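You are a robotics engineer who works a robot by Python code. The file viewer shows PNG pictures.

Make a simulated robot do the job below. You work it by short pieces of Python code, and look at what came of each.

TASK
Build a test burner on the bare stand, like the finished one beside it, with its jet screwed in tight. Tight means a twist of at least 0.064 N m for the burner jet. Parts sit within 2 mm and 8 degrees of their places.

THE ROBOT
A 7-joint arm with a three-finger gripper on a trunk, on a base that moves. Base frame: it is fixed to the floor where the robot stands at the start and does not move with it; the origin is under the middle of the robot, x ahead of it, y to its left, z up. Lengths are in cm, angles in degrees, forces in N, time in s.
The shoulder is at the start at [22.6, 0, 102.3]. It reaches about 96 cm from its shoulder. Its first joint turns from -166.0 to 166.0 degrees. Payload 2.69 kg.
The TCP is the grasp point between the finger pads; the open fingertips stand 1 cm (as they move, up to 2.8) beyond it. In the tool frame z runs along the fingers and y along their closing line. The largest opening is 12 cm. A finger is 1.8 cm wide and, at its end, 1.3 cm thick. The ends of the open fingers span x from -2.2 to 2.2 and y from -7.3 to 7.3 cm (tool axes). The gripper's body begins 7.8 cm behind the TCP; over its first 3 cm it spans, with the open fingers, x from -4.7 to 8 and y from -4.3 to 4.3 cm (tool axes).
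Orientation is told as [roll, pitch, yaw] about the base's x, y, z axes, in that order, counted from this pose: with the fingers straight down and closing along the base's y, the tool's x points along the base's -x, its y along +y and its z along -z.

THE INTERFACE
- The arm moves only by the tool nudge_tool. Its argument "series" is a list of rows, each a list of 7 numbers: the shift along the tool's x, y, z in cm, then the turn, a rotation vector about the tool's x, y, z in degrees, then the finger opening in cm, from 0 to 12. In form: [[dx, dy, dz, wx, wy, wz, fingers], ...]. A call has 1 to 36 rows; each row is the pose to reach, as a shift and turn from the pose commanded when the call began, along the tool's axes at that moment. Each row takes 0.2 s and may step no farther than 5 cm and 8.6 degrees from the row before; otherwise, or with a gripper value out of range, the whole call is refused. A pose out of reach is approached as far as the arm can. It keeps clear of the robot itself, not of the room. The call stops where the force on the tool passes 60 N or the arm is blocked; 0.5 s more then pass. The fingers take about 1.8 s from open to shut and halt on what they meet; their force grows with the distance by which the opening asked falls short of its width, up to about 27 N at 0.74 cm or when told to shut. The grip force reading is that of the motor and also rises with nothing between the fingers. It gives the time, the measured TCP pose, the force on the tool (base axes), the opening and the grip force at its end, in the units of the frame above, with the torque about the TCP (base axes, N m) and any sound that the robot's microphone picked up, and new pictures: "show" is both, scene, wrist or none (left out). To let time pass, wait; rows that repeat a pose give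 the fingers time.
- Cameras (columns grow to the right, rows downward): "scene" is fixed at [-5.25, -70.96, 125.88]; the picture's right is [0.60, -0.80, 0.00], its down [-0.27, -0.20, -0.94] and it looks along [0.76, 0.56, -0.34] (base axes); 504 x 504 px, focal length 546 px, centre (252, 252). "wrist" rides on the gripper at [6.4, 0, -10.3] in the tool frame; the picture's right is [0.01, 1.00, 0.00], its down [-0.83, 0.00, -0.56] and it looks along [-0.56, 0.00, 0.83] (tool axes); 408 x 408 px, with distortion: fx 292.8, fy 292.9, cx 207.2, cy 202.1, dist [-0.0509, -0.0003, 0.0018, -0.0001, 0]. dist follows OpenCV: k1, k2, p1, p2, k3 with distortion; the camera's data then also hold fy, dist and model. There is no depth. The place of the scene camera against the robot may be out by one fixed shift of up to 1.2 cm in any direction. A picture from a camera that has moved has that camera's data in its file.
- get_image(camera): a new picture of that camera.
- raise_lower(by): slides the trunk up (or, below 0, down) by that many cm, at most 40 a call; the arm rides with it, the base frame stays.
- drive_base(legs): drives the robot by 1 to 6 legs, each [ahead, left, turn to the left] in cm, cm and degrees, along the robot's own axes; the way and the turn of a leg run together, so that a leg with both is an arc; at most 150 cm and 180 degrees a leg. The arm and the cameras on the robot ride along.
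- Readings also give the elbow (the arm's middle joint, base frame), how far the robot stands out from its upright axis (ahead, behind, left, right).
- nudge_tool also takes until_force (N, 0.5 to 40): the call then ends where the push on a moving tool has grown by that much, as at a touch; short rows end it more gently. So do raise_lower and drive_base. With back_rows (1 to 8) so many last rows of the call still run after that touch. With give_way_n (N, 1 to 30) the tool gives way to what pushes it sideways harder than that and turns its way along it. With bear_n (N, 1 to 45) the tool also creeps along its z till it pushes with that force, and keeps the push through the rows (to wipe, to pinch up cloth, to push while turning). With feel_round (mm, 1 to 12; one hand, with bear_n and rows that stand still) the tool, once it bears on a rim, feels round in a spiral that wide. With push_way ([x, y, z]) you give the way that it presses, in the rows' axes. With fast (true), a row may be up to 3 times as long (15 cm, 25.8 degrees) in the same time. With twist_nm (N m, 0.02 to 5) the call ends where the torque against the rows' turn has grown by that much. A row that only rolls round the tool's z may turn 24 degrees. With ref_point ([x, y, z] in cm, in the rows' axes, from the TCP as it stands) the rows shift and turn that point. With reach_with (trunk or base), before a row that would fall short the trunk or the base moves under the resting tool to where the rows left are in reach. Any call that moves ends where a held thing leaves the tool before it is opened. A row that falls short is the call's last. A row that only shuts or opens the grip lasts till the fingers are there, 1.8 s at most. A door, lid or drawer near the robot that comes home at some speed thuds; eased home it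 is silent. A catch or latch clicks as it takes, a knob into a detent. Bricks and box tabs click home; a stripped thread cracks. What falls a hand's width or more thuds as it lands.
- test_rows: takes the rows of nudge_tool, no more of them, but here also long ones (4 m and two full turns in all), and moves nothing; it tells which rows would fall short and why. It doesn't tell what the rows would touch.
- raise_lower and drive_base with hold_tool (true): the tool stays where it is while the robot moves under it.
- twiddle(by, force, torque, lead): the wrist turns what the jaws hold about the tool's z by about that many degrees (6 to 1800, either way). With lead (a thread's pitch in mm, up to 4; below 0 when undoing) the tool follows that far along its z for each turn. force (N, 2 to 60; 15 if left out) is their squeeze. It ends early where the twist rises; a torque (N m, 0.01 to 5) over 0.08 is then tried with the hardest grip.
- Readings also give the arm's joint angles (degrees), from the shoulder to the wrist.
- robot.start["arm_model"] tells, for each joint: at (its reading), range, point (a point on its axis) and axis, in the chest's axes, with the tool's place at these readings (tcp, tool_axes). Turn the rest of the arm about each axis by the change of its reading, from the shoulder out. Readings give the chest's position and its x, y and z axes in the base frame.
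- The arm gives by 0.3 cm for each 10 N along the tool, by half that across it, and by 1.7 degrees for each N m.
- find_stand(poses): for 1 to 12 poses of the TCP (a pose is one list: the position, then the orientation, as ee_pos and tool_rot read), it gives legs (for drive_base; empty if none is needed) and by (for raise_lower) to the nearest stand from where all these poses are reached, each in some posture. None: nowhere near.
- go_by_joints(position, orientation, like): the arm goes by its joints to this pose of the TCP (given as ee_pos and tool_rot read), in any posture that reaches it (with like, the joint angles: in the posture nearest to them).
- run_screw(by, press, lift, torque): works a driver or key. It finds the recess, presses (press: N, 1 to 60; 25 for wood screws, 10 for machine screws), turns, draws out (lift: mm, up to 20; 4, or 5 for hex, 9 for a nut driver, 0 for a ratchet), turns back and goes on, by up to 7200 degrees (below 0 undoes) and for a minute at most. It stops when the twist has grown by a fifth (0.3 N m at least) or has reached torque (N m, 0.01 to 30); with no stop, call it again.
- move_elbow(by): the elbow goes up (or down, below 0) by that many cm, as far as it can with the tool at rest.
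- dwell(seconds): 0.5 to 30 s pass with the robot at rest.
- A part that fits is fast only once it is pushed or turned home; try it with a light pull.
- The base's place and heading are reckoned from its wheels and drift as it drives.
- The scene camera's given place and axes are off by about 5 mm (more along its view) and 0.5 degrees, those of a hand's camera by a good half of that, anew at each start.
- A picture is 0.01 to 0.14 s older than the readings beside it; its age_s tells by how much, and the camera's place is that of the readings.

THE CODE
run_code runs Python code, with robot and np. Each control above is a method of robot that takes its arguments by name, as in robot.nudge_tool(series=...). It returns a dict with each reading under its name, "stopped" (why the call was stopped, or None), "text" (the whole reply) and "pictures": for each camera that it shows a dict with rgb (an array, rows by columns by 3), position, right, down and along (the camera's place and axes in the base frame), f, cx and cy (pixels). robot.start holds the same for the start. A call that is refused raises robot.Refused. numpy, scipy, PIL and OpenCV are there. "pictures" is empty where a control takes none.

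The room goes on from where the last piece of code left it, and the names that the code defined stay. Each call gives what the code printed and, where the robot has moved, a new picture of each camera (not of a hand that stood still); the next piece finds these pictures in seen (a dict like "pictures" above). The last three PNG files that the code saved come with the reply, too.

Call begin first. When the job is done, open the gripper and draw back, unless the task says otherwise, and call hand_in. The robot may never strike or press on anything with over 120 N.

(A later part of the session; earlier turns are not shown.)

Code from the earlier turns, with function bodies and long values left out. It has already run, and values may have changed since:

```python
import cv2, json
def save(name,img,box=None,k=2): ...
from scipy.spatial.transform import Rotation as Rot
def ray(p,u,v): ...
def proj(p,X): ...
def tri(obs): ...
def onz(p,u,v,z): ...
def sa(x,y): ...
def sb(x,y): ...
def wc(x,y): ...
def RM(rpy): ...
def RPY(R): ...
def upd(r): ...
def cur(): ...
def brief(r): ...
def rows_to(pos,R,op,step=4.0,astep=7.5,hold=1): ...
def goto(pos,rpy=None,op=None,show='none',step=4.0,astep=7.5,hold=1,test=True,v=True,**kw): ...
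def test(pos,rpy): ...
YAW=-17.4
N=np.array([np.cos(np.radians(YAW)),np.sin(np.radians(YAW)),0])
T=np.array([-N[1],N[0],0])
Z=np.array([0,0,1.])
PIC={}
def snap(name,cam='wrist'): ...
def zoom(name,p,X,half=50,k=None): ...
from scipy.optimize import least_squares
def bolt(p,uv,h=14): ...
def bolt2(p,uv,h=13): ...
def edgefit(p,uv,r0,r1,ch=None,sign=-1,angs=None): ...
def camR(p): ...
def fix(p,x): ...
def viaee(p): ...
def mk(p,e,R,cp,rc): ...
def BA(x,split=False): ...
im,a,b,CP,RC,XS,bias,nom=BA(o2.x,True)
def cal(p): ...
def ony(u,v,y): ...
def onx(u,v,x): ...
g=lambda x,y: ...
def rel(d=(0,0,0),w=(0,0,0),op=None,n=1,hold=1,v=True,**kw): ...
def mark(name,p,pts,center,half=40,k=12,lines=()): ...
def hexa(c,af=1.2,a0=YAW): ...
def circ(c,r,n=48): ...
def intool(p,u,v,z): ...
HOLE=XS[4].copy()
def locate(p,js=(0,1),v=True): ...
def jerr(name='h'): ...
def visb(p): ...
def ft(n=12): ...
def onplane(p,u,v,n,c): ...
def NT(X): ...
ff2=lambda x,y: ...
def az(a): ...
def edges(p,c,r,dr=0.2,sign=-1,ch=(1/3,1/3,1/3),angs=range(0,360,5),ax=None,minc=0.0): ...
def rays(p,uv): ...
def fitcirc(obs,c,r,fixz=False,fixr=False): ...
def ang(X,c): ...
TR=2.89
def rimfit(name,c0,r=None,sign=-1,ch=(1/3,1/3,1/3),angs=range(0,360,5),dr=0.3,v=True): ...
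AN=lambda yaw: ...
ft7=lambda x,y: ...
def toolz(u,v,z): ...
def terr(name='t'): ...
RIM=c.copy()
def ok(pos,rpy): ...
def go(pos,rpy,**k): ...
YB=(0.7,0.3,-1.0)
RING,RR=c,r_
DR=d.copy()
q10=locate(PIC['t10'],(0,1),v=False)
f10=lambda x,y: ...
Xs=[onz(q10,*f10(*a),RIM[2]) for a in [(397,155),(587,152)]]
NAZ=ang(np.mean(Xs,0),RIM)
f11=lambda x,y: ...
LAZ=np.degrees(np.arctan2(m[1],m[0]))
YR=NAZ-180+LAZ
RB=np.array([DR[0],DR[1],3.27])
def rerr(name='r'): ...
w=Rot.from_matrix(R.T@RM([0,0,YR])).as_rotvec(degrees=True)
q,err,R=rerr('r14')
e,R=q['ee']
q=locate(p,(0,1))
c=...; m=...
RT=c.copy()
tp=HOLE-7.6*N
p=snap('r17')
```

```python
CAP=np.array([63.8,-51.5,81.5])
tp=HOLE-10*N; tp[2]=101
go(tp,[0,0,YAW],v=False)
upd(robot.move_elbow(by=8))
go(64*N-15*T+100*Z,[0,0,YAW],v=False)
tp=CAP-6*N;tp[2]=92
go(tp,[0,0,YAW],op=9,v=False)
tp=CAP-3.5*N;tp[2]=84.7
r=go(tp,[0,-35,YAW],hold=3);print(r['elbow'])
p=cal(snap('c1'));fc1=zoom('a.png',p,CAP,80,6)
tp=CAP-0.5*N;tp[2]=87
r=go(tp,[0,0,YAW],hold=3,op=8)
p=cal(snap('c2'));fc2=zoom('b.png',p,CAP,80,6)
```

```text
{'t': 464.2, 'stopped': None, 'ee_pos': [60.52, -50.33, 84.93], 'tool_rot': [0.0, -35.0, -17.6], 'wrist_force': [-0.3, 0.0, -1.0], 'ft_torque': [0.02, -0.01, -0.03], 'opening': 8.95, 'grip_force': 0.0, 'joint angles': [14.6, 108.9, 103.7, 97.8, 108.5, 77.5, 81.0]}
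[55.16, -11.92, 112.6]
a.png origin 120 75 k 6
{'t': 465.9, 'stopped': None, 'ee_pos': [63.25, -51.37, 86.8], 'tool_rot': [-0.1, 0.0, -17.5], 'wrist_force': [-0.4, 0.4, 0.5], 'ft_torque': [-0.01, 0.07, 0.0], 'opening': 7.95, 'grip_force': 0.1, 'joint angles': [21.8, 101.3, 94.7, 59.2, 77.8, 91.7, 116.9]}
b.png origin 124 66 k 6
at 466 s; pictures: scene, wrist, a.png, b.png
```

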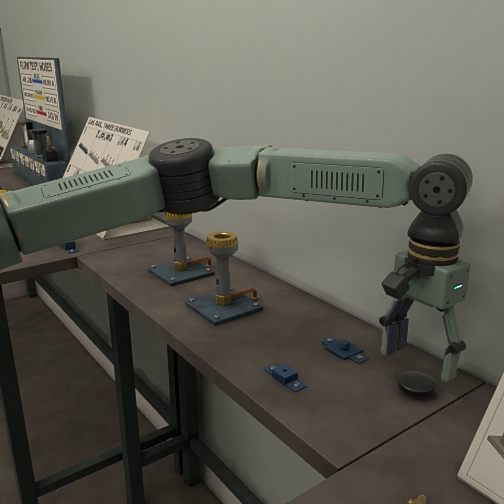

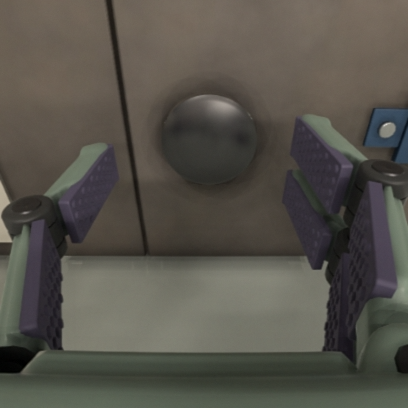

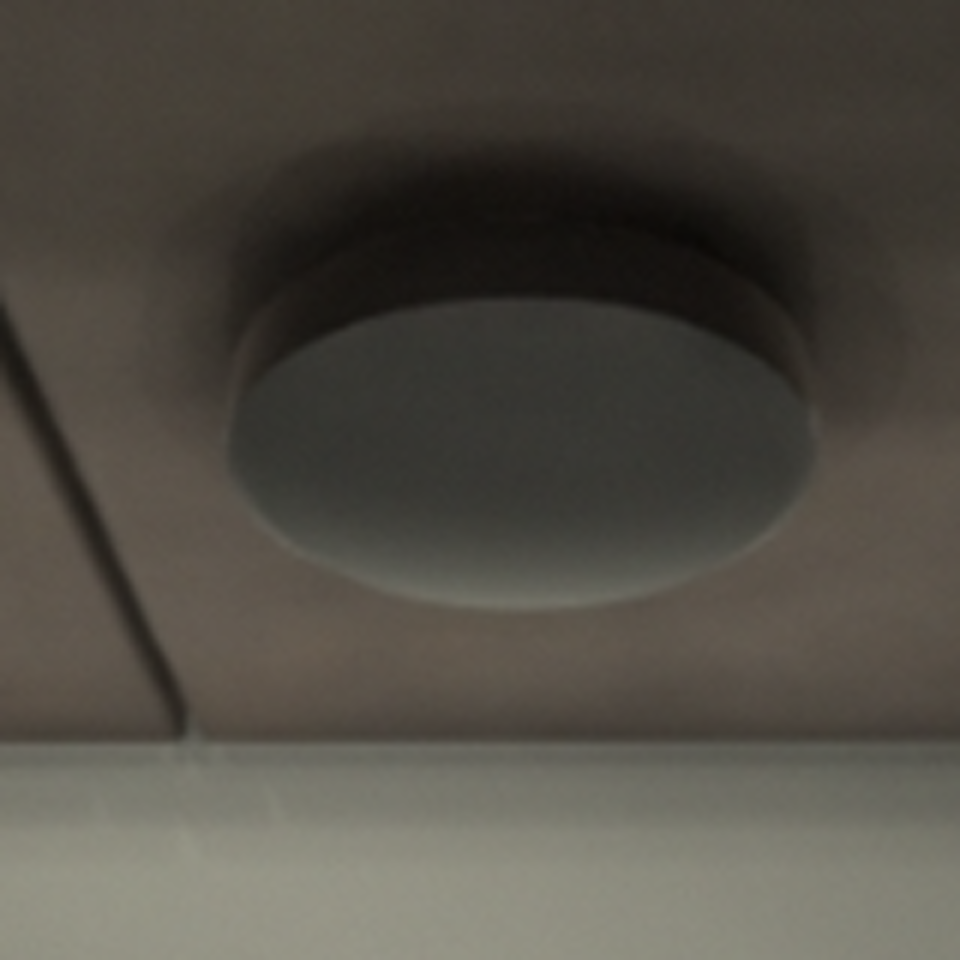

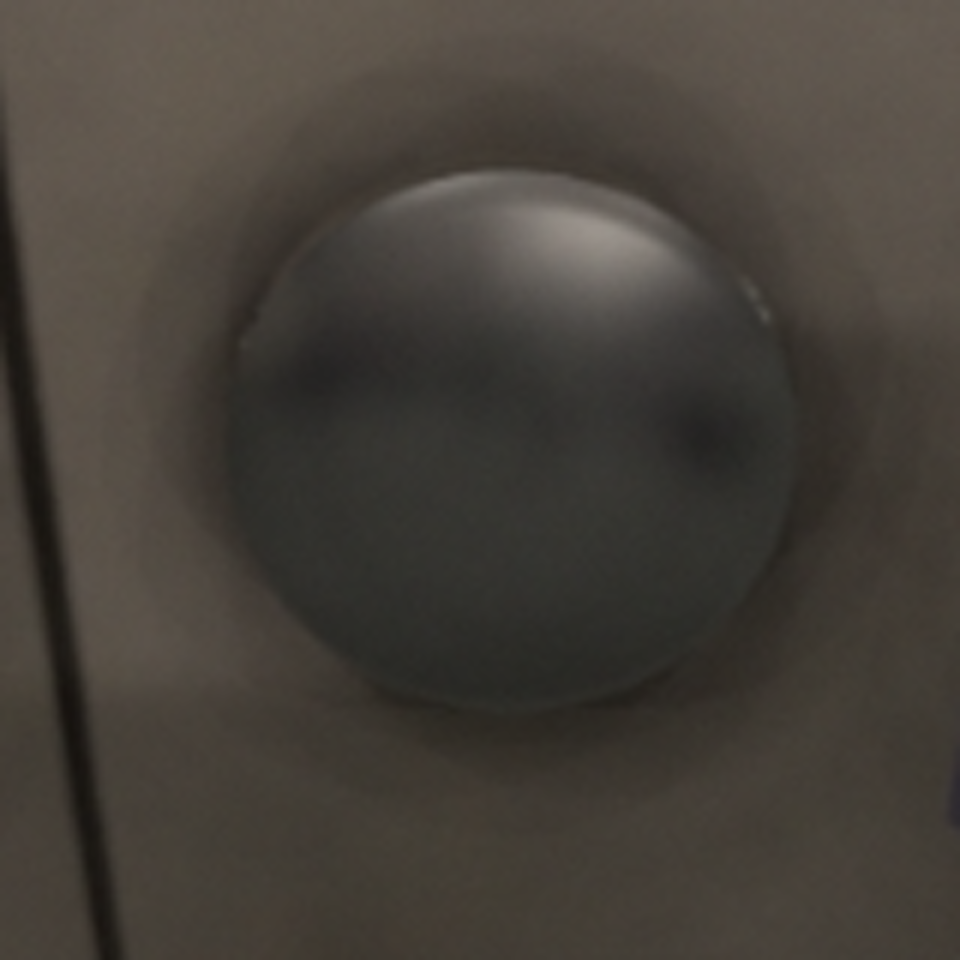

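```python
p1=cal(PIC['c1']);p2=cal(PIC['c2'])
u2=np.array([fc2(*a) for a in [(505,169),(400,192),(243,345),(227,440),(262,580),(380,685),(510,714),(660,672),(770,555),(797,440),(765,318),(640,198)]])
u1=np.array([fc1(*a) for a in [(520,297),(400,309),(290,360),(230,445),(640,312),(750,360),(818,440)]])
CAP,CR,m=fitcirc([(p1,u1),(p2,u2)],CAP,2.65);print(CAP,CR,m)
print('side bottom',onplane(p1,*fc1(520,218),N,CAP@N-CR))
r=upd(robot.move_elbow(by=6));print(r['elbow'])
r=go([CAP[0],CAP[1],84.2],[0,0,YAW],op=7,hold=3,until_force=4);print(r['elbow'])
p=cal(snap('c3'));fc3=mark('a.png',p,[CAP],CAP,80,6,lines=[circ(CAP,CR)])
```

```text
[ 63.687 -51.173  81.517] 2.686454834527767 0.009934463399376536
side bottom [ 61.141 -50.313  80.757]
[51.91, -16.97, 114.3]
{'t': 468.9, 'stopped': None, 'ee_pos': [63.71, -50.96, 84.07], 'tool_rot': [-0.1, 0.0, -17.0], 'wrist_force': [0.3, 0.4, 0.5], 'ft_torque': [0.02, -0.01, 0.02], 'opening': 6.97, 'grip_force': 0.0, 'joint angles': [23.9, 110.0, 115.7, 60.7, 59.5, 79.1, 120.0]}
[52.7, -16.69, 112.62]
a.png origin 118 79 k 6
at 469 s; pictures: scene, wrist, a.png
```

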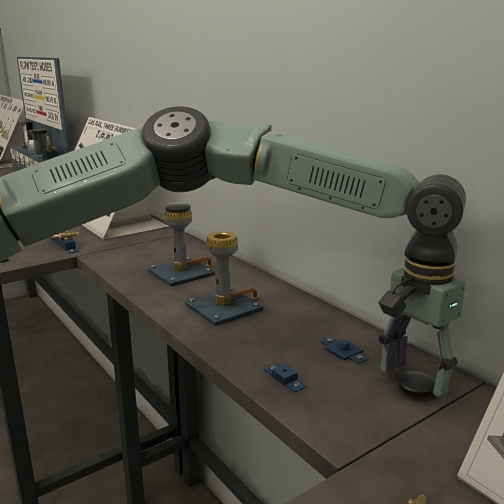

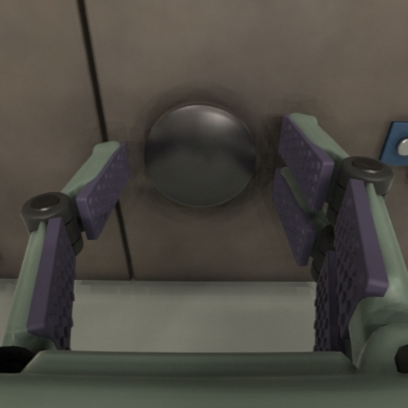

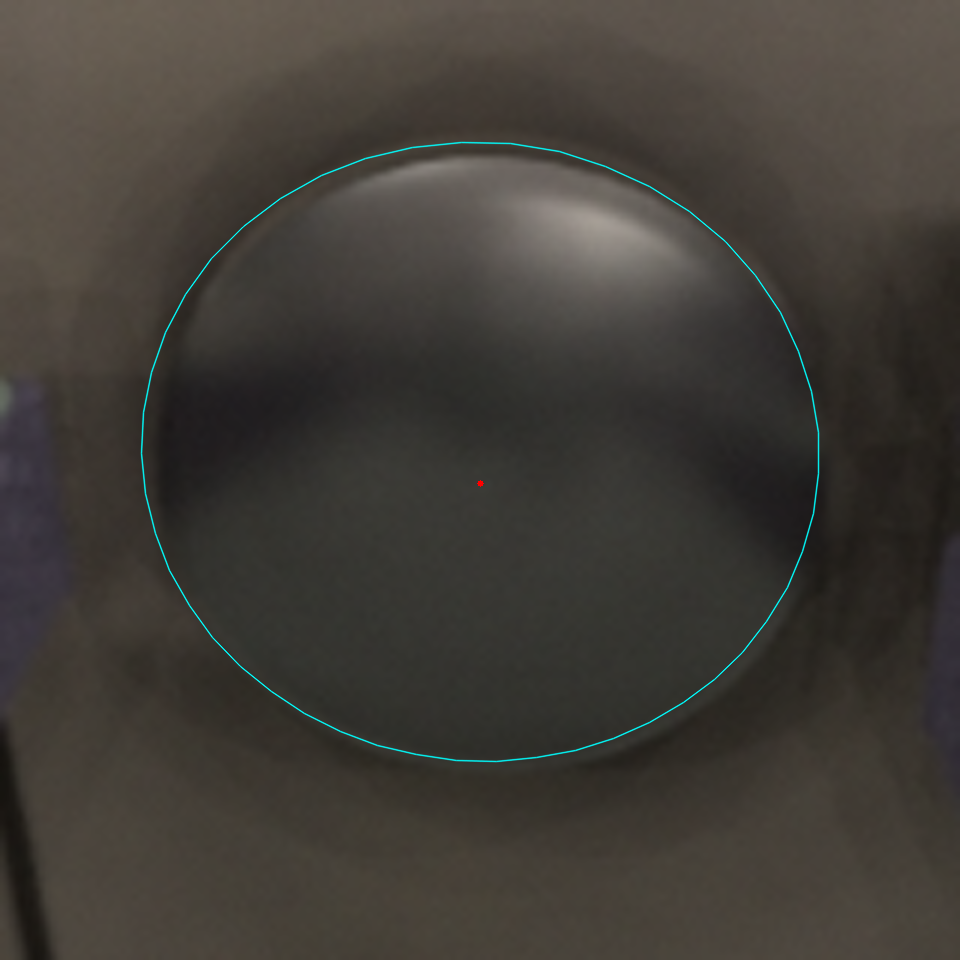

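```python
p=cal(PIC['c3'])
u=np.array([fc3(*a) for a in [(480,156),(370,180),(205,300),(163,440),(195,590),(330,725),(490,768),(660,728),(790,595),(822,470),(660,200)]])
c,_,m=fitcirc([(p,u)],CAP,CR,fixr=True); e,R=p['ee']; d=R.T@(c-e);print(c,d,m)
c2,_,m=fitcirc([(p,u)],CAP,CR,fixz=True); d2=R.T@(c2-e);print(c2,_,d2,m)
r=rel([d2[0],d2[1],d2[2]-1.88],n=3,hold=3,until_force=4)
p=cal(snap('c4'));e,R=p['ee'];cc=e+R@np.array([0,0,1.88]);fc4=mark('a.png',p,[cc],cc,80,6,lines=[circ(cc,CR)])
```

```text
[ 63.872 -51.12   81.363] [-0.202 -0.101  2.707] 0.015154107918949666
[ 63.802 -51.094  81.517] 2.6540144835690365 [-0.127 -0.097  2.553] 0.015127482162275996
{'t': 470.3, 'stopped': None, 'ee_pos': [63.66, -51.18, 83.62], 'tool_rot': [-0.1, 0.0, -17.0], 'wrist_force': [0.8, 0.2, -0.8], 'ft_torque': [-0.03, -0.03, 0.01], 'opening': 6.97, 'grip_force': 0.0, 'joint angles': [24.1, 109.4, 115.9, 60.4, 59.8, 78.8, 120.1]}
a.png origin 122 85 k 6
at 470 s; pictures: scene, wrist, a.png
```

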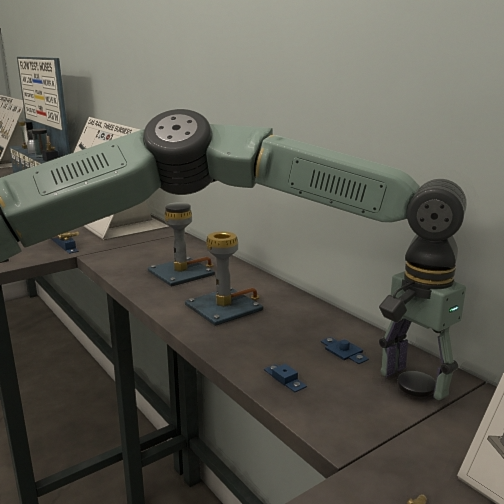

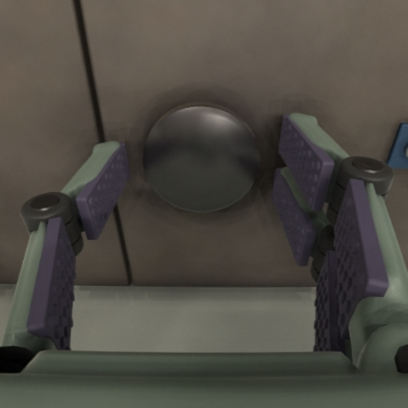

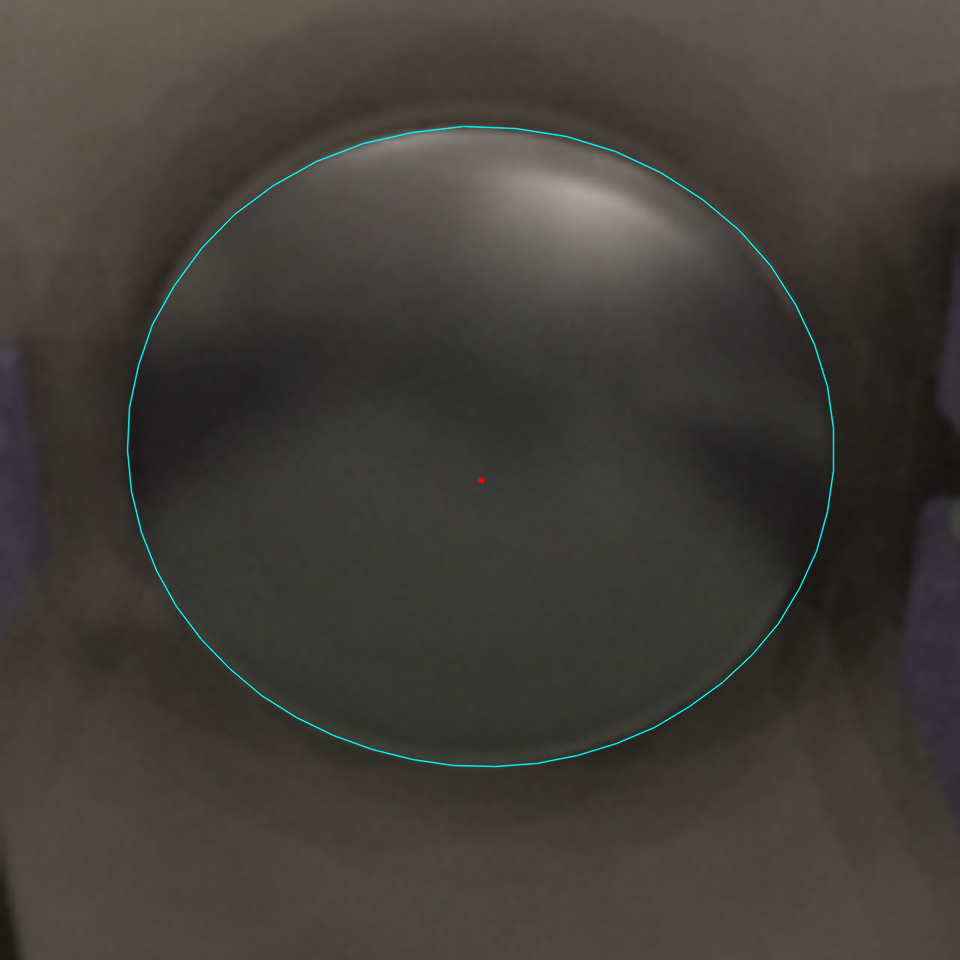

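```python
r=rel([-0.04,0,0.15],hold=3)
rel(op=5.9,hold=2,v=False)
r=rel(op=4.5,hold=4);print(r.get('mean force'))
r=rel([0,0,-2.5],n=8,hold=3);print(r.get('mean force'))
p=cal(snap('c5'));e,R=p['ee'];cc=e+R@np.array([0,0,1.88]);fc5=mark('a.png',p,[cc],cc,80,6,lines=[circ(cc,2.65)])
f=zoom('c.png',snap('cs','scene'),(417,365),40,12)
```

```text
{'t': 471.2, 'stopped': None, 'ee_pos': [63.79, -51.21, 83.38], 'tool_rot': [-0.1, 0.0, -17.0], 'wrist_force': [0.8, -0.4, 0.4], 'ft_torque': [0.02, 0.01, -0.01], 'opening': 6.97, 'grip_force': 0.1, 'joint angles': [24.3, 109.2, 115.9, 60.1, 59.9, 78.8, 120.2]}
{'t': 473.8, 'stopped': None, 'ee_pos': [63.78, -51.2, 83.39], 'tool_rot': [-0.1, 0.0, -17.0], 'wrist_force': [0.2, -0.1, -0.4], 'ft_torque': [0.01, -0.01, -0.01], 'opening': 5.32, 'grip_force': 21.7, 'joint angles': [24.3, 109.2, 115.9, 60.1, 59.9, 78.8, 120.2]}
[0.09, -0.15, 0.24]
{'t': 476.1, 'stopped': None, 'ee_pos': [63.81, -51.2, 86.05], 'tool_rot': [-0.1, 0.0, -17.0], 'wrist_force': [0.5, 0.1, -1.6], 'ft_torque': [0.04, 0.0, 0.0], 'opening': 5.32, 'grip_force': 21.7, 'joint angles': [24.4, 110.7, 114.7, 58.8, 59.2, 81.2, 120.8]}
[-0.39, -0.17, -1.79]
a.png origin 122 85 k 6
c.png origin 377 325 k 12
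at 476 s; pictures: scene, wrist, a.png, c.png
```

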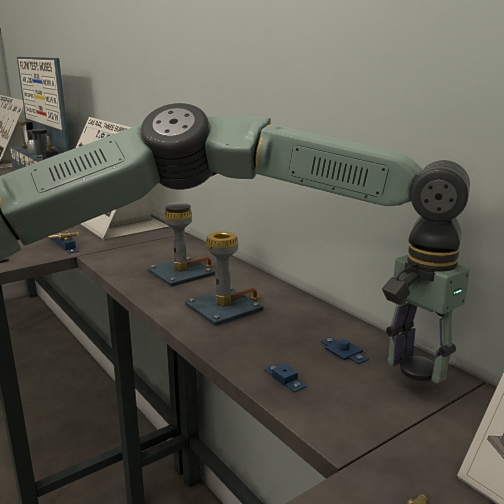

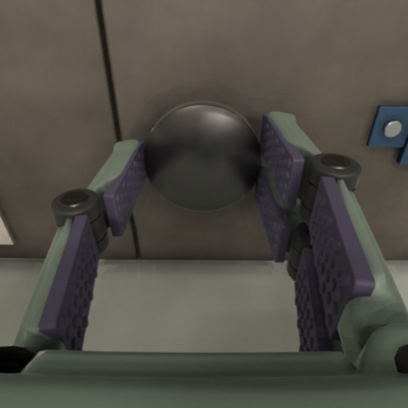

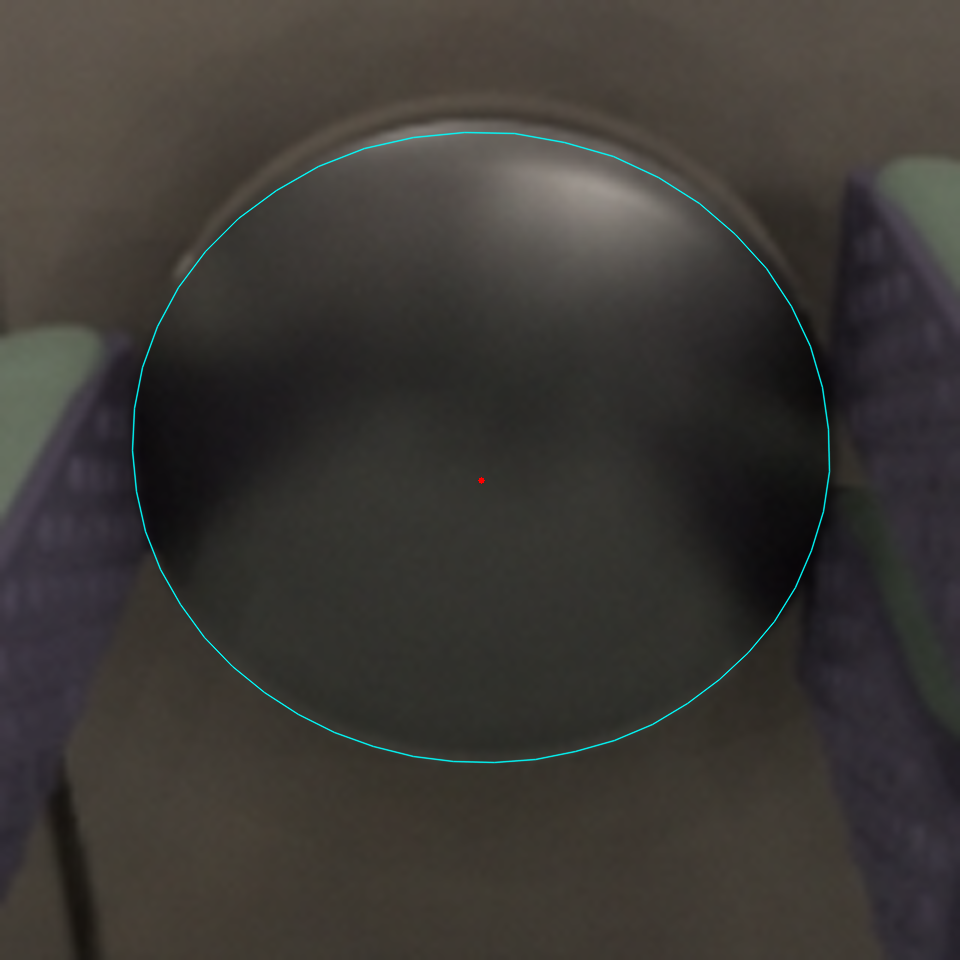

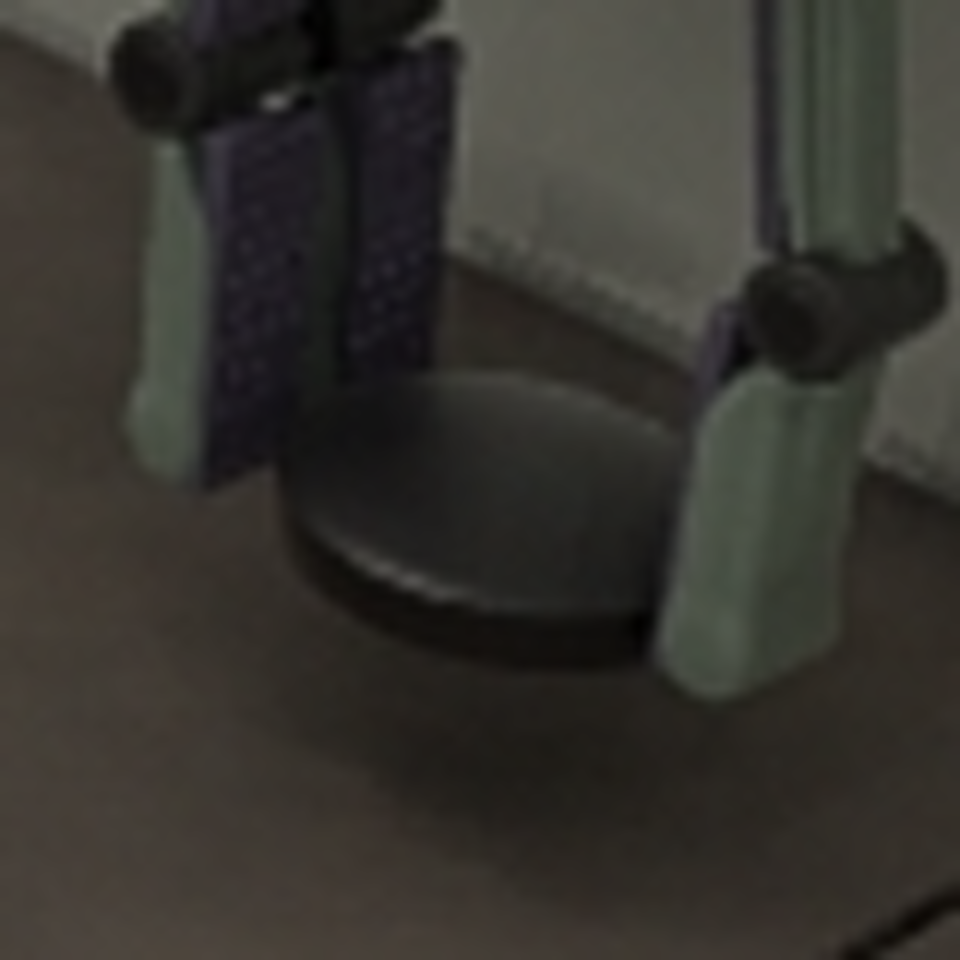

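```python
e,R=cur()
go([e[0]-1,e[1]+2,100.5],[0,0,YAW],step=1.5,v=False)
go([RT[0],RT[1],101],[0,0,YAW],step=1.5,hold=3)
p=cal(snap('c6'));e,R=p['ee'];cc=e+R@np.array([0.06,0,1.88]);fc6=mark('a.png',p,[cc],cc,80,6,lines=[circ(cc,2.67)])
CB=np.array([0.05,0,3.33])
def cerr(name='c'):
    q=locate(snap(name),(0,1)); e,R=q['ee']; err=RT-(e+R@CB); print('spigot err',err); return q,err,R
q,err,R=cerr()
w=Rot.from_matrix(R.T@RM([0,0,YAW])).as_rotvec(degrees=True)
rel(R.T@(err+0.3*Z),w*0.7,n=8,hold=3,until_force=4)
q,err,R=cerr()
for it in range(3):
    if np.hypot(*err[:2])<0.05: break
    rel(R.T@(err*[.6,.6,0]),hold=3,v=False); q,err,R=cerr()
f=zoom('c.png',snap('cs','scene'),(222,232),32,16)
```

```text
{'t': 484.5, 'stopped': None, 'ee_pos': [68.28, -11.91, 101.35], 'tool_rot': [0.1, 0.3, -17.5], 'wrist_force': [1.3, 0.2, -1.4], 'ft_torque': [-0.01, 0.0, -0.01], 'opening': 5.32, 'grip_force': 21.9, 'joint angles': [-38.8, 111.3, 73.5, 97.8, 66.0, 102.6, 132.8]}
a.png origin 122 83 k 6
loc [ 68.314 -11.836 101.476] [  0.104   0.301 -17.495] corr [ 0.034  0.074  0.126  0.005 -0.     0.005] res 0.010828462417663332
spigot err [-0.128  0.123 -3.603]
{'t': 486.9, 'stopped': None, 'ee_pos': [68.32, -11.64, 98.04], 'tool_rot': [0.1, 0.1, -17.6], 'wrist_force': [-0.2, -1.1, -1.5], 'ft_torque': [0.0, 0.02, 0.0], 'opening': 5.32, 'grip_force': 21.4, 'joint angles': [-39.8, 108.8, 75.5, 101.3, 68.6, 99.8, 131.8]}
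loc [ 68.281 -11.684  98.132] [  0.095   0.102 -17.561] corr [-0.039 -0.044  0.092 -0.004  0.004  0.039] res 0.02864078407231574
spigot err [-0.106 -0.025 -0.259]
loc [ 68.259 -11.674  98.149] [  0.095   0.004 -17.561] corr [-0.061 -0.034  0.099 -0.003  0.005  0.039] res 0.02841327669347038
spigot err [-0.09  -0.033 -0.276]
loc [ 68.184 -11.739  98.183] [  0.099   0.004 -17.563] corr [-0.046  0.051  0.093  0.001  0.004  0.037] res 0.027778384896627983
spigot err [-0.015  0.031 -0.31 ]
c.png origin 190 200 k 16
at 489 s; pictures: scene, wrist, a.png, c.png
```

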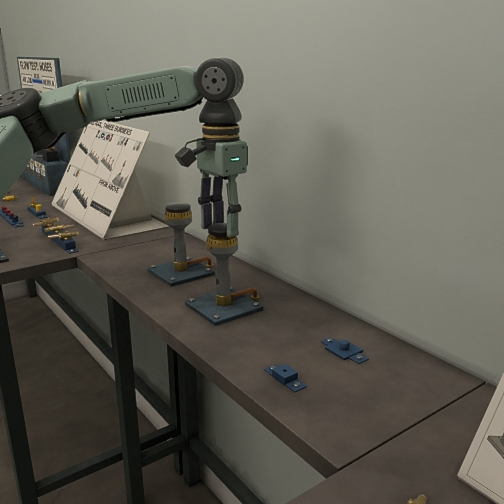

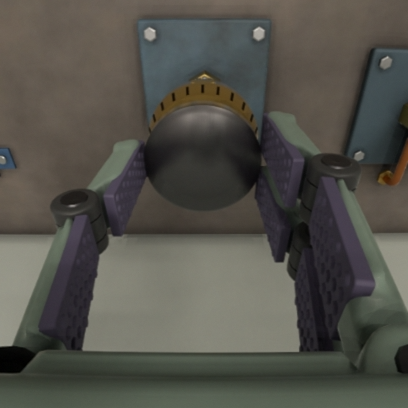

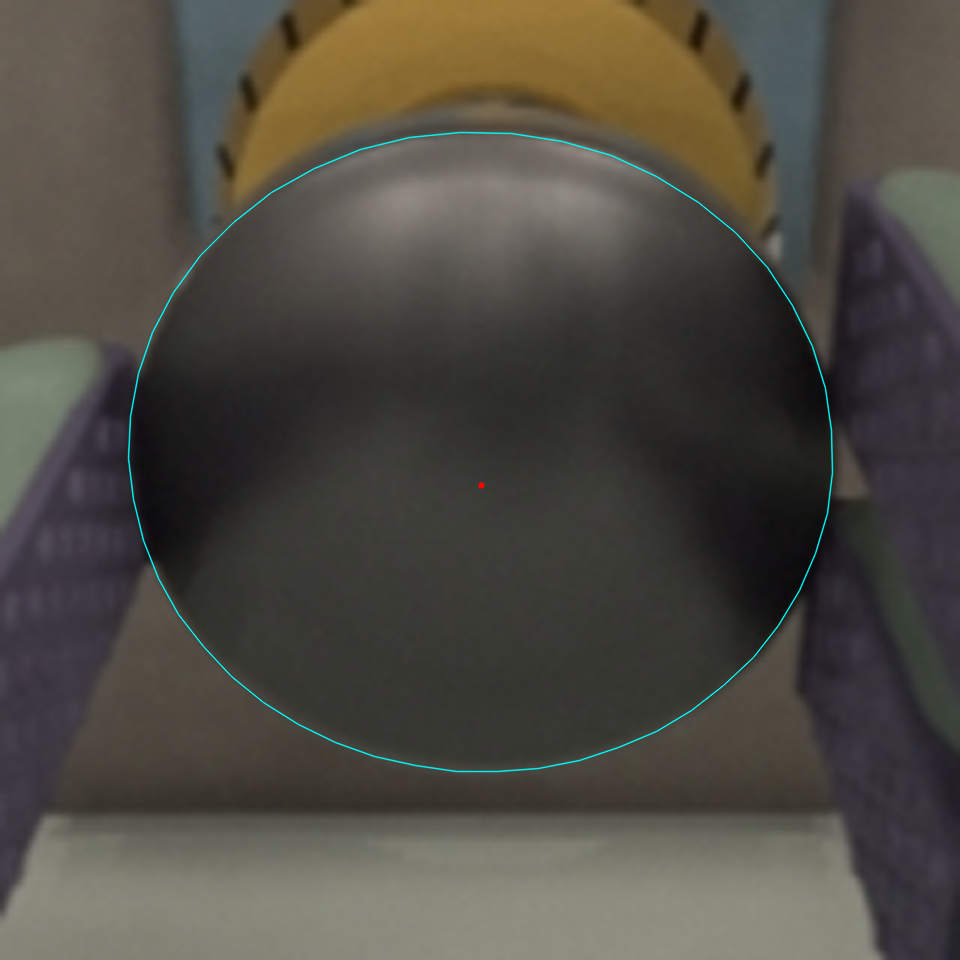

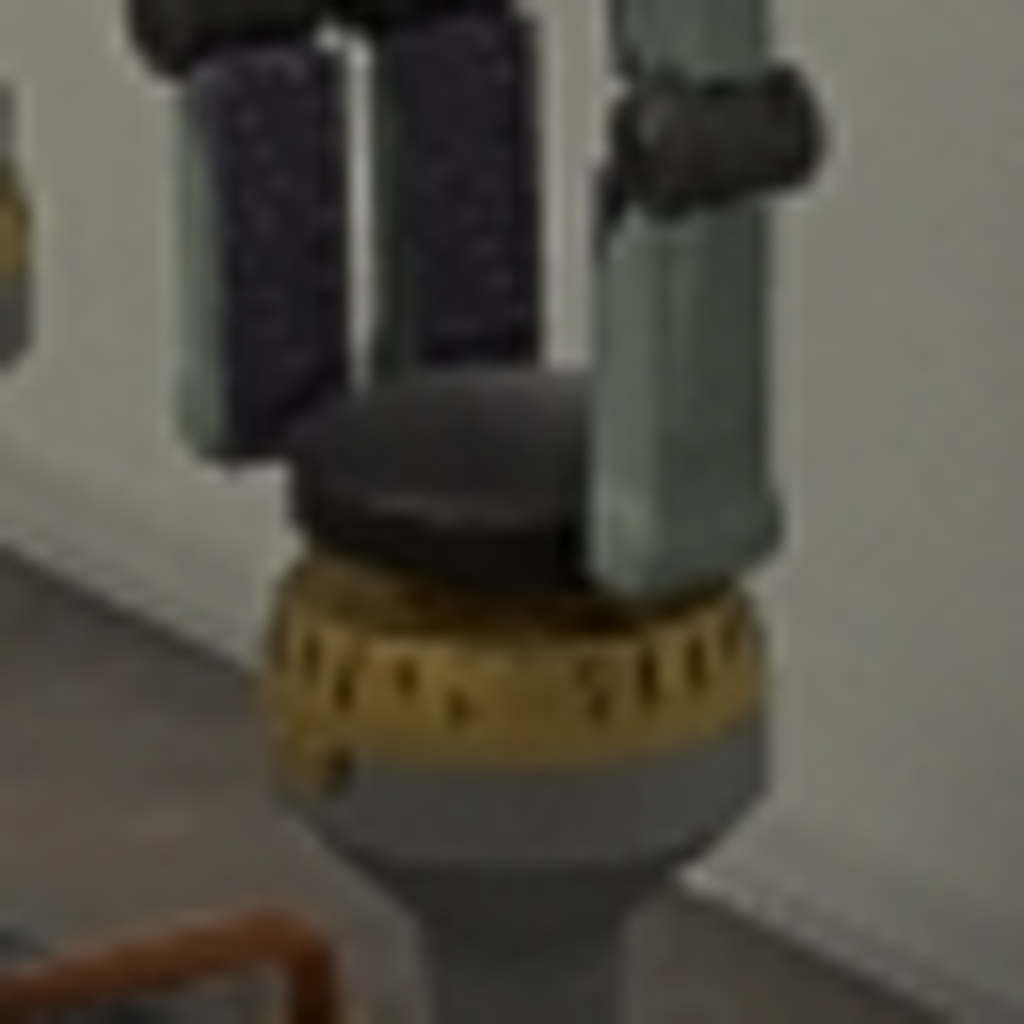

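```python
r=rel([0,0,1.3],n=22,hold=0,until_force=3.5)
q,err,R=cerr('c7');print(ft(2))
for i in range(3):
    r=rel([0,0,0.05],hold=4,v=False); print(r.get('mean force'),r['ee_pos'])
    if r['mean force'][2]>-0.8: break
q,err,R=cerr('c7')
f=zoom('c.png',snap('cs','scene'),(222,232),32,16)
```

```text
{'t': 492.2, 'stopped': "stopped in row 15: the force on the tool changed by as much as was asked; the commanded pose now lies on the row's line, as far along as the tool got", 'ee_pos': [68.08, -11.61, 97.32], 'tool_rot': [0.1, 0.1, -17.6], 'wrist_force': [-0.3, 0.1, -2.4], 'ft_torque': [0.0, -0.03, -0.01], 'opening': 5.32, 'grip_force': 21.5, 'joint angles': [-40.1, 108.3, 75.9, 102.2, 69.1, 99.3, 131.4]}
loc [ 68.123 -11.662  97.457] [  0.095   0.099 -17.545] corr [ 0.043 -0.052  0.137 -0.005  0.001  0.055] res 0.040581939705319314
spigot err [ 0.051 -0.047  0.416]
(array([-0.31 , -0.07 , -1.675]), array([ 0.01 ,  0.035, -0.01 ]), np.float64(0.035355339059327376))
[-0.13, -0.06, -0.56] [68.08, -11.62, 97.3]
loc [ 68.098 -11.652  97.451] [ -0.003   0.001 -17.566] corr [ 0.018 -0.032  0.151 -0.003  0.002  0.034] res 0.025375107517085382
spigot err [ 0.073 -0.05   0.423]
c.png origin 190 200 k 16
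at 494 s; pictures: scene, wrist, c.png
```

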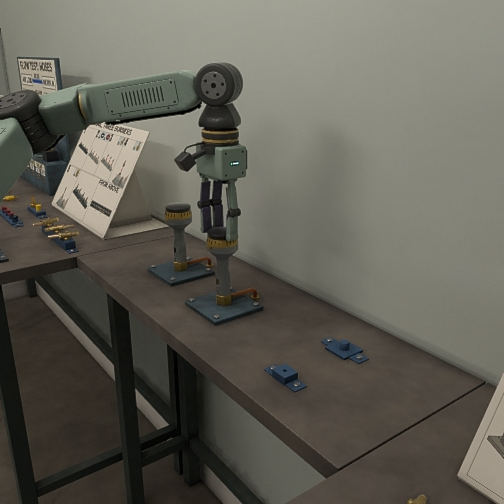

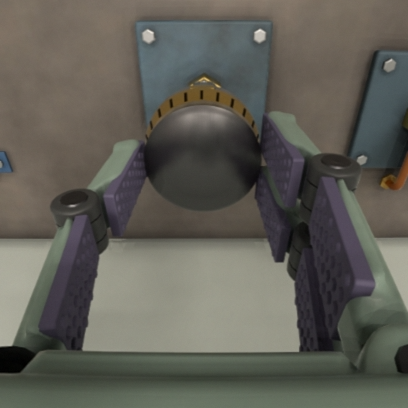

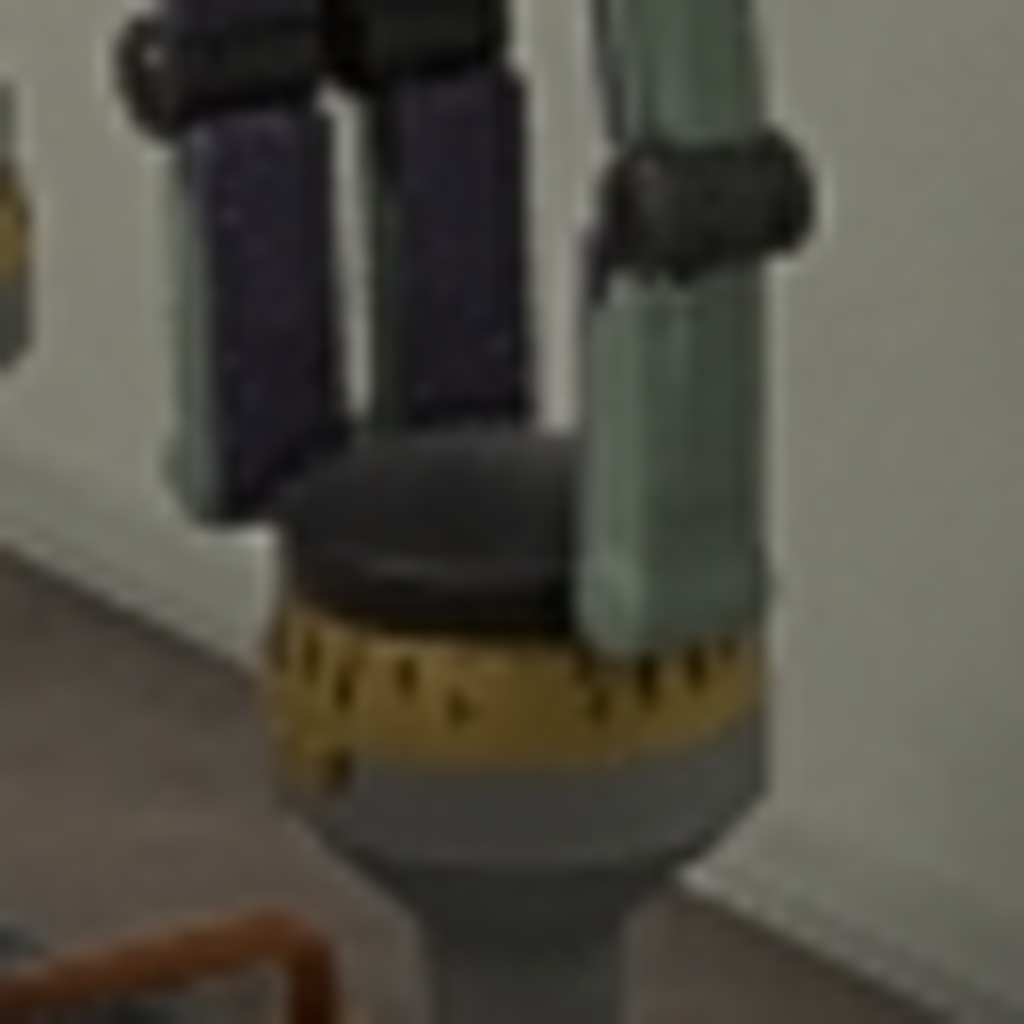

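```python
rel(op=5.9,hold=2,v=False)
rel(op=8,hold=2,v=False)
rel([0,0,-3.5],n=4,hold=3,until_force=4)
FC=70.45*N+29.25*T
def views_of(C,tag):
    tp=C-7.0*N; tp[2]=100.5
    go(tp,[0,0,YAW],op=12,hold=3,v=False); a=snap(tag+'top')
    tp=C-7.6*N; tp[2]=99
    go(tp,[0,-12,YAW],v=False)
    tp[2]=93.5
    go(tp,[0,-42,YAW],hold=3); b=snap(tag+'side')
    tp=C-11*N; tp[2]=101
    go(tp,[0,0,YAW],v=False)
    return a,b
a1,b1=views_of(HOLE*[1,1,0],'new')
tp=FC-11*N;tp[2]=101;go(tp,[0,0,YAW],v=False)
a2,b2=views_of(FC,'ref')
save('a.png',np.hstack([b1['rgb'][30:320,134:274],b2['rgb'][30:320,134:274]]),k=4)
save('b.png',np.hstack([a1['rgb'][80:320,134:274],a2['rgb'][80:320,134:274]]),k=4)
```

```text
{'t': 498.7, 'stopped': None, 'ee_pos': [68.05, -11.75, 100.93], 'tool_rot': [0.0, 0.0, -17.6], 'wrist_force': [0.1, -0.3, 1.1], 'ft_torque': [0.02, -0.01, 0.01], 'opening': 7.97, 'grip_force': 0.0, 'joint angles': [-39.4, 110.7, 73.2, 99.1, 66.5, 102.3, 132.3]}
would fall short: row 4 (row 4: joint 4 at its end (1 is at the shoulder); short by 0.8 cm and 4.0 degrees; the last pose is in reach with the trunk moved by -5.0 cm; with reach_with the robot looks for a place from which the rows are in reach)
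Traceback (most recent call last):
  File "code56", line 16, in <module>
    a1,b1=views_of(HOLE*[1,1,0],'new')
          ~~~~~~~~^^^^^^^^^^^^^^^^^^^^
  File "code56", line 12, in views_of
    go(tp,[0,-42,YAW],hold=3); b=snap(tag+'side')
    ~~^^^^^^^^^^^^^^^^^^^^^^^
  File "code41", line 8, in go
    assert ok(pos,rpy),'not in reach'
           ~~^^^^^^^^^
AssertionError: not in reach
at 501 s; pictures: scene, wrist
```

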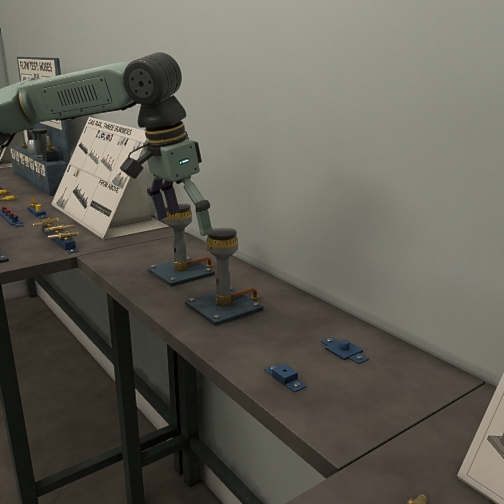

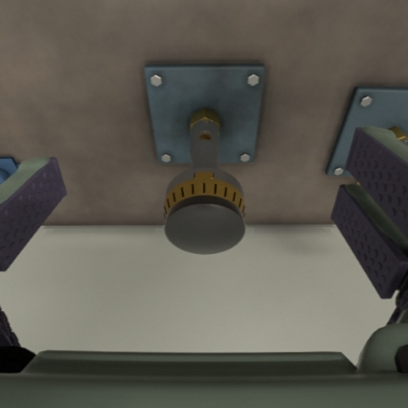

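```python
tp=HOLE-7.6*N; tp[2]=92
go(tp,[0,-35,YAW],hold=3); b1=snap('newside'); a1=PIC['newtop']
tp=HOLE-11*N; tp[2]=101; go(tp,[0,0,YAW],v=False)
tp=FC-11*N;tp[2]=101;go(tp,[0,0,YAW],v=False)
tp=FC-7.0*N; tp[2]=100.5; go(tp,[0,0,YAW],hold=3,v=False); a2=snap('reftop')
tp=FC-7.6*N; tp[2]=99; go(tp,[0,-12,YAW],v=False)
tp[2]=92; go(tp,[0,-35,YAW],hold=3); b2=snap('refside')
save('a.png',np.hstack([b1['rgb'][60:320,134:274],b2['rgb'][60:320,134:274]]),k=4)
save('b.png',np.hstack([a1['rgb'][80:320,134:274],a2['rgb'][80:320,134:274]]),k=4)
```

```text
{'t': 502.0, 'stopped': None, 'ee_pos': [60.84, -9.42, 91.96], 'tool_rot': [0.0, -34.9, -17.5], 'wrist_force': [0.7, 1.1, 0.4], 'ft_torque': [-0.01, 0.05, 0.02], 'opening': 11.97, 'grip_force': 0.0, 'joint angles': [-63.7, 100.1, 72.6, 146.4, 102.6, 77.9, 109.8]}
{'t': 509.0, 'stopped': None, 'ee_pos': [68.54, 9.12, 91.96], 'tool_rot': [-0.3, -34.9, -17.2], 'wrist_force': [-0.4, 0.6, 0.9], 'ft_torque': [0.03, 0.02, 0.01], 'opening': 11.96, 'grip_force': 0.0, 'joint angles': [-84.7, 85.6, 71.9, 130.1, 97.8, 75.5, 151.7]}
at 509 s; pictures: scene, wrist, a.png, b.png
```

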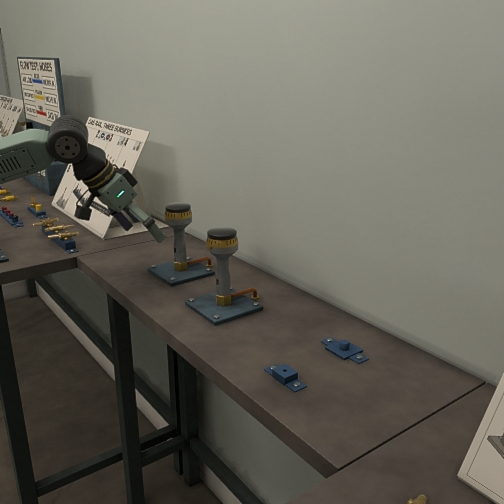

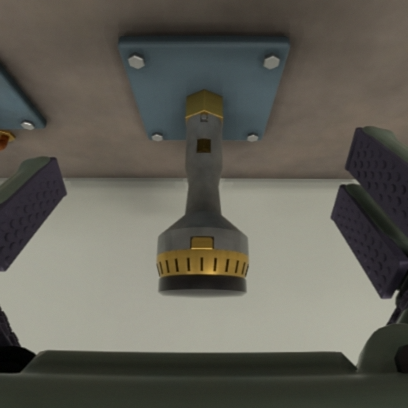

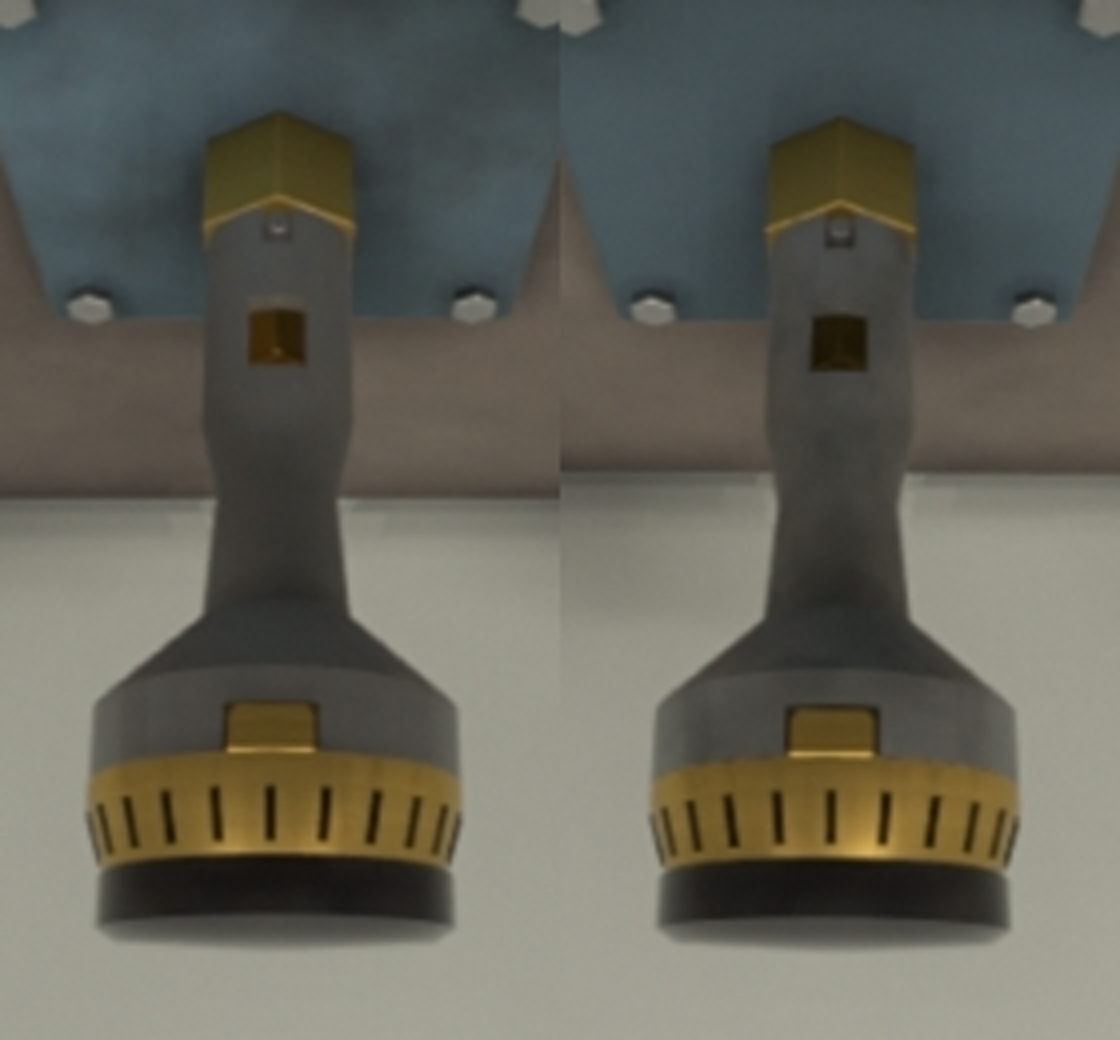

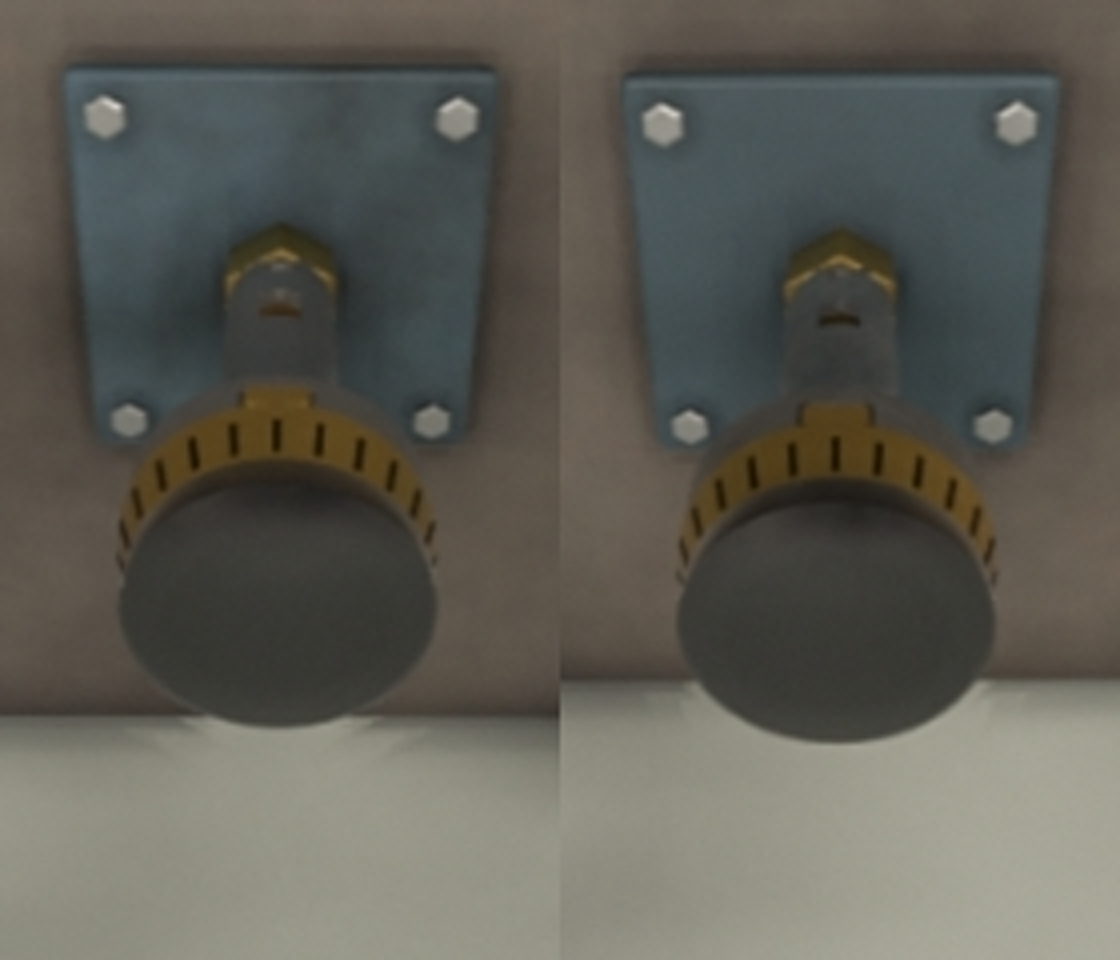

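```python
tp=FC-12*N;tp[2]=102;go(tp,[0,0,YAW],v=False)
def pnp(p,off,h=10):
    pc=cal(p); e,R=p['ee']; P=XS[:4]+off; ob=[]
    for X in P:
        b=bolt2(p,proj(pc,X)[0],h); b=bolt2(p,b,h); ob.append(b)
    def mkp(x): return mk(p,e+x[:3],Rot.from_rotvec(x[3:],degrees=True).as_matrix()@R,CP,RC)
    o=least_squares(lambda x:np.r_[((proj(mkp(x),P)-ob)/0.15).ravel(),x[:3]/0.4,x[3:]/0.1],np.zeros(6))
    q=mkp(o.x); q['position']=q['position']-off; print('pnp',o.x,np.abs(o.fun[:8]).max()*.15); return q
OFF=(FC-HOLE)*[1,1,0]
Q={k:pnp(PIC[k],OFF*(k[:3]=='ref')) for k in ('newtop','newside','reftop','refside')}
def ortho(q,c,u,v,w=7,hh=7,s=0.012):
    a,b=np.meshgrid(np.arange(-w/2,w/2,s),np.arange(-hh/2,hh/2,s))
    uv=proj(q,c+a.reshape(-1,1)*u+b.reshape(-1,1)*v).reshape(*a.shape,2).astype(np.float32)
    return cv2.remap(q['rgb'],uv[...,0],uv[...,1],cv2.INTER_CUBIC)
c=HOLE*[1,1,0]
ims=[ortho(Q[k],c+95.45*Z,T,N) for k in ('newtop','reftop')]
for im in ims: cv2.circle(im,(292,292),int(2.68/.012),(0,255,255),1); 
ims2=[ortho(Q[k],c-2.7*N+94.0*Z,T,-Z,hh=5) for k in ('newside','refside')]
for im in ims2:
    for y in range(0,im.shape[0],42): cv2.line(im,(250,y),(334,y),(0,255,255),1)
save('a.png',np.vstack([np.hstack(ims),np.hstack(ims2)]),k=1)
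for k in ('new','ref'):
    q=Q[k+'top'];cc=c+95.45*Z
    for it in range(3):
        uv=edges(q,cc,2.68,0.25 if it==0 else 0.12,sign=0,angs=[YAW+a for a in range(-80,81,4)]); cc,_,m=fitcirc([(q,uv)],cc,2.68,fixz=True,fixr=True)
    print(k,NT(cc-c),m,len(uv))
```

```text
pnp [-0.075 -0.035  0.166  0.007 -0.006 -0.01 ] 0.05370331064372636
pnp [-0.027  0.083 -0.159 -0.056 -0.003  0.016] 0.11545028686997227
pnp [-0.145  0.136  0.193  0.004 -0.018 -0.022] 0.05769706549710918
pnp [-0.142  0.149 -0.152 -0.022 -0.076 -0.005] 0.16485122712578004
new [-0.104  0.043 95.45 ] 0.009800589119859371 39
ref [ 0.025  0.02  95.45 ] 0.0053560694376662 41
at 510 s; pictures: scene, wrist, a.png
```

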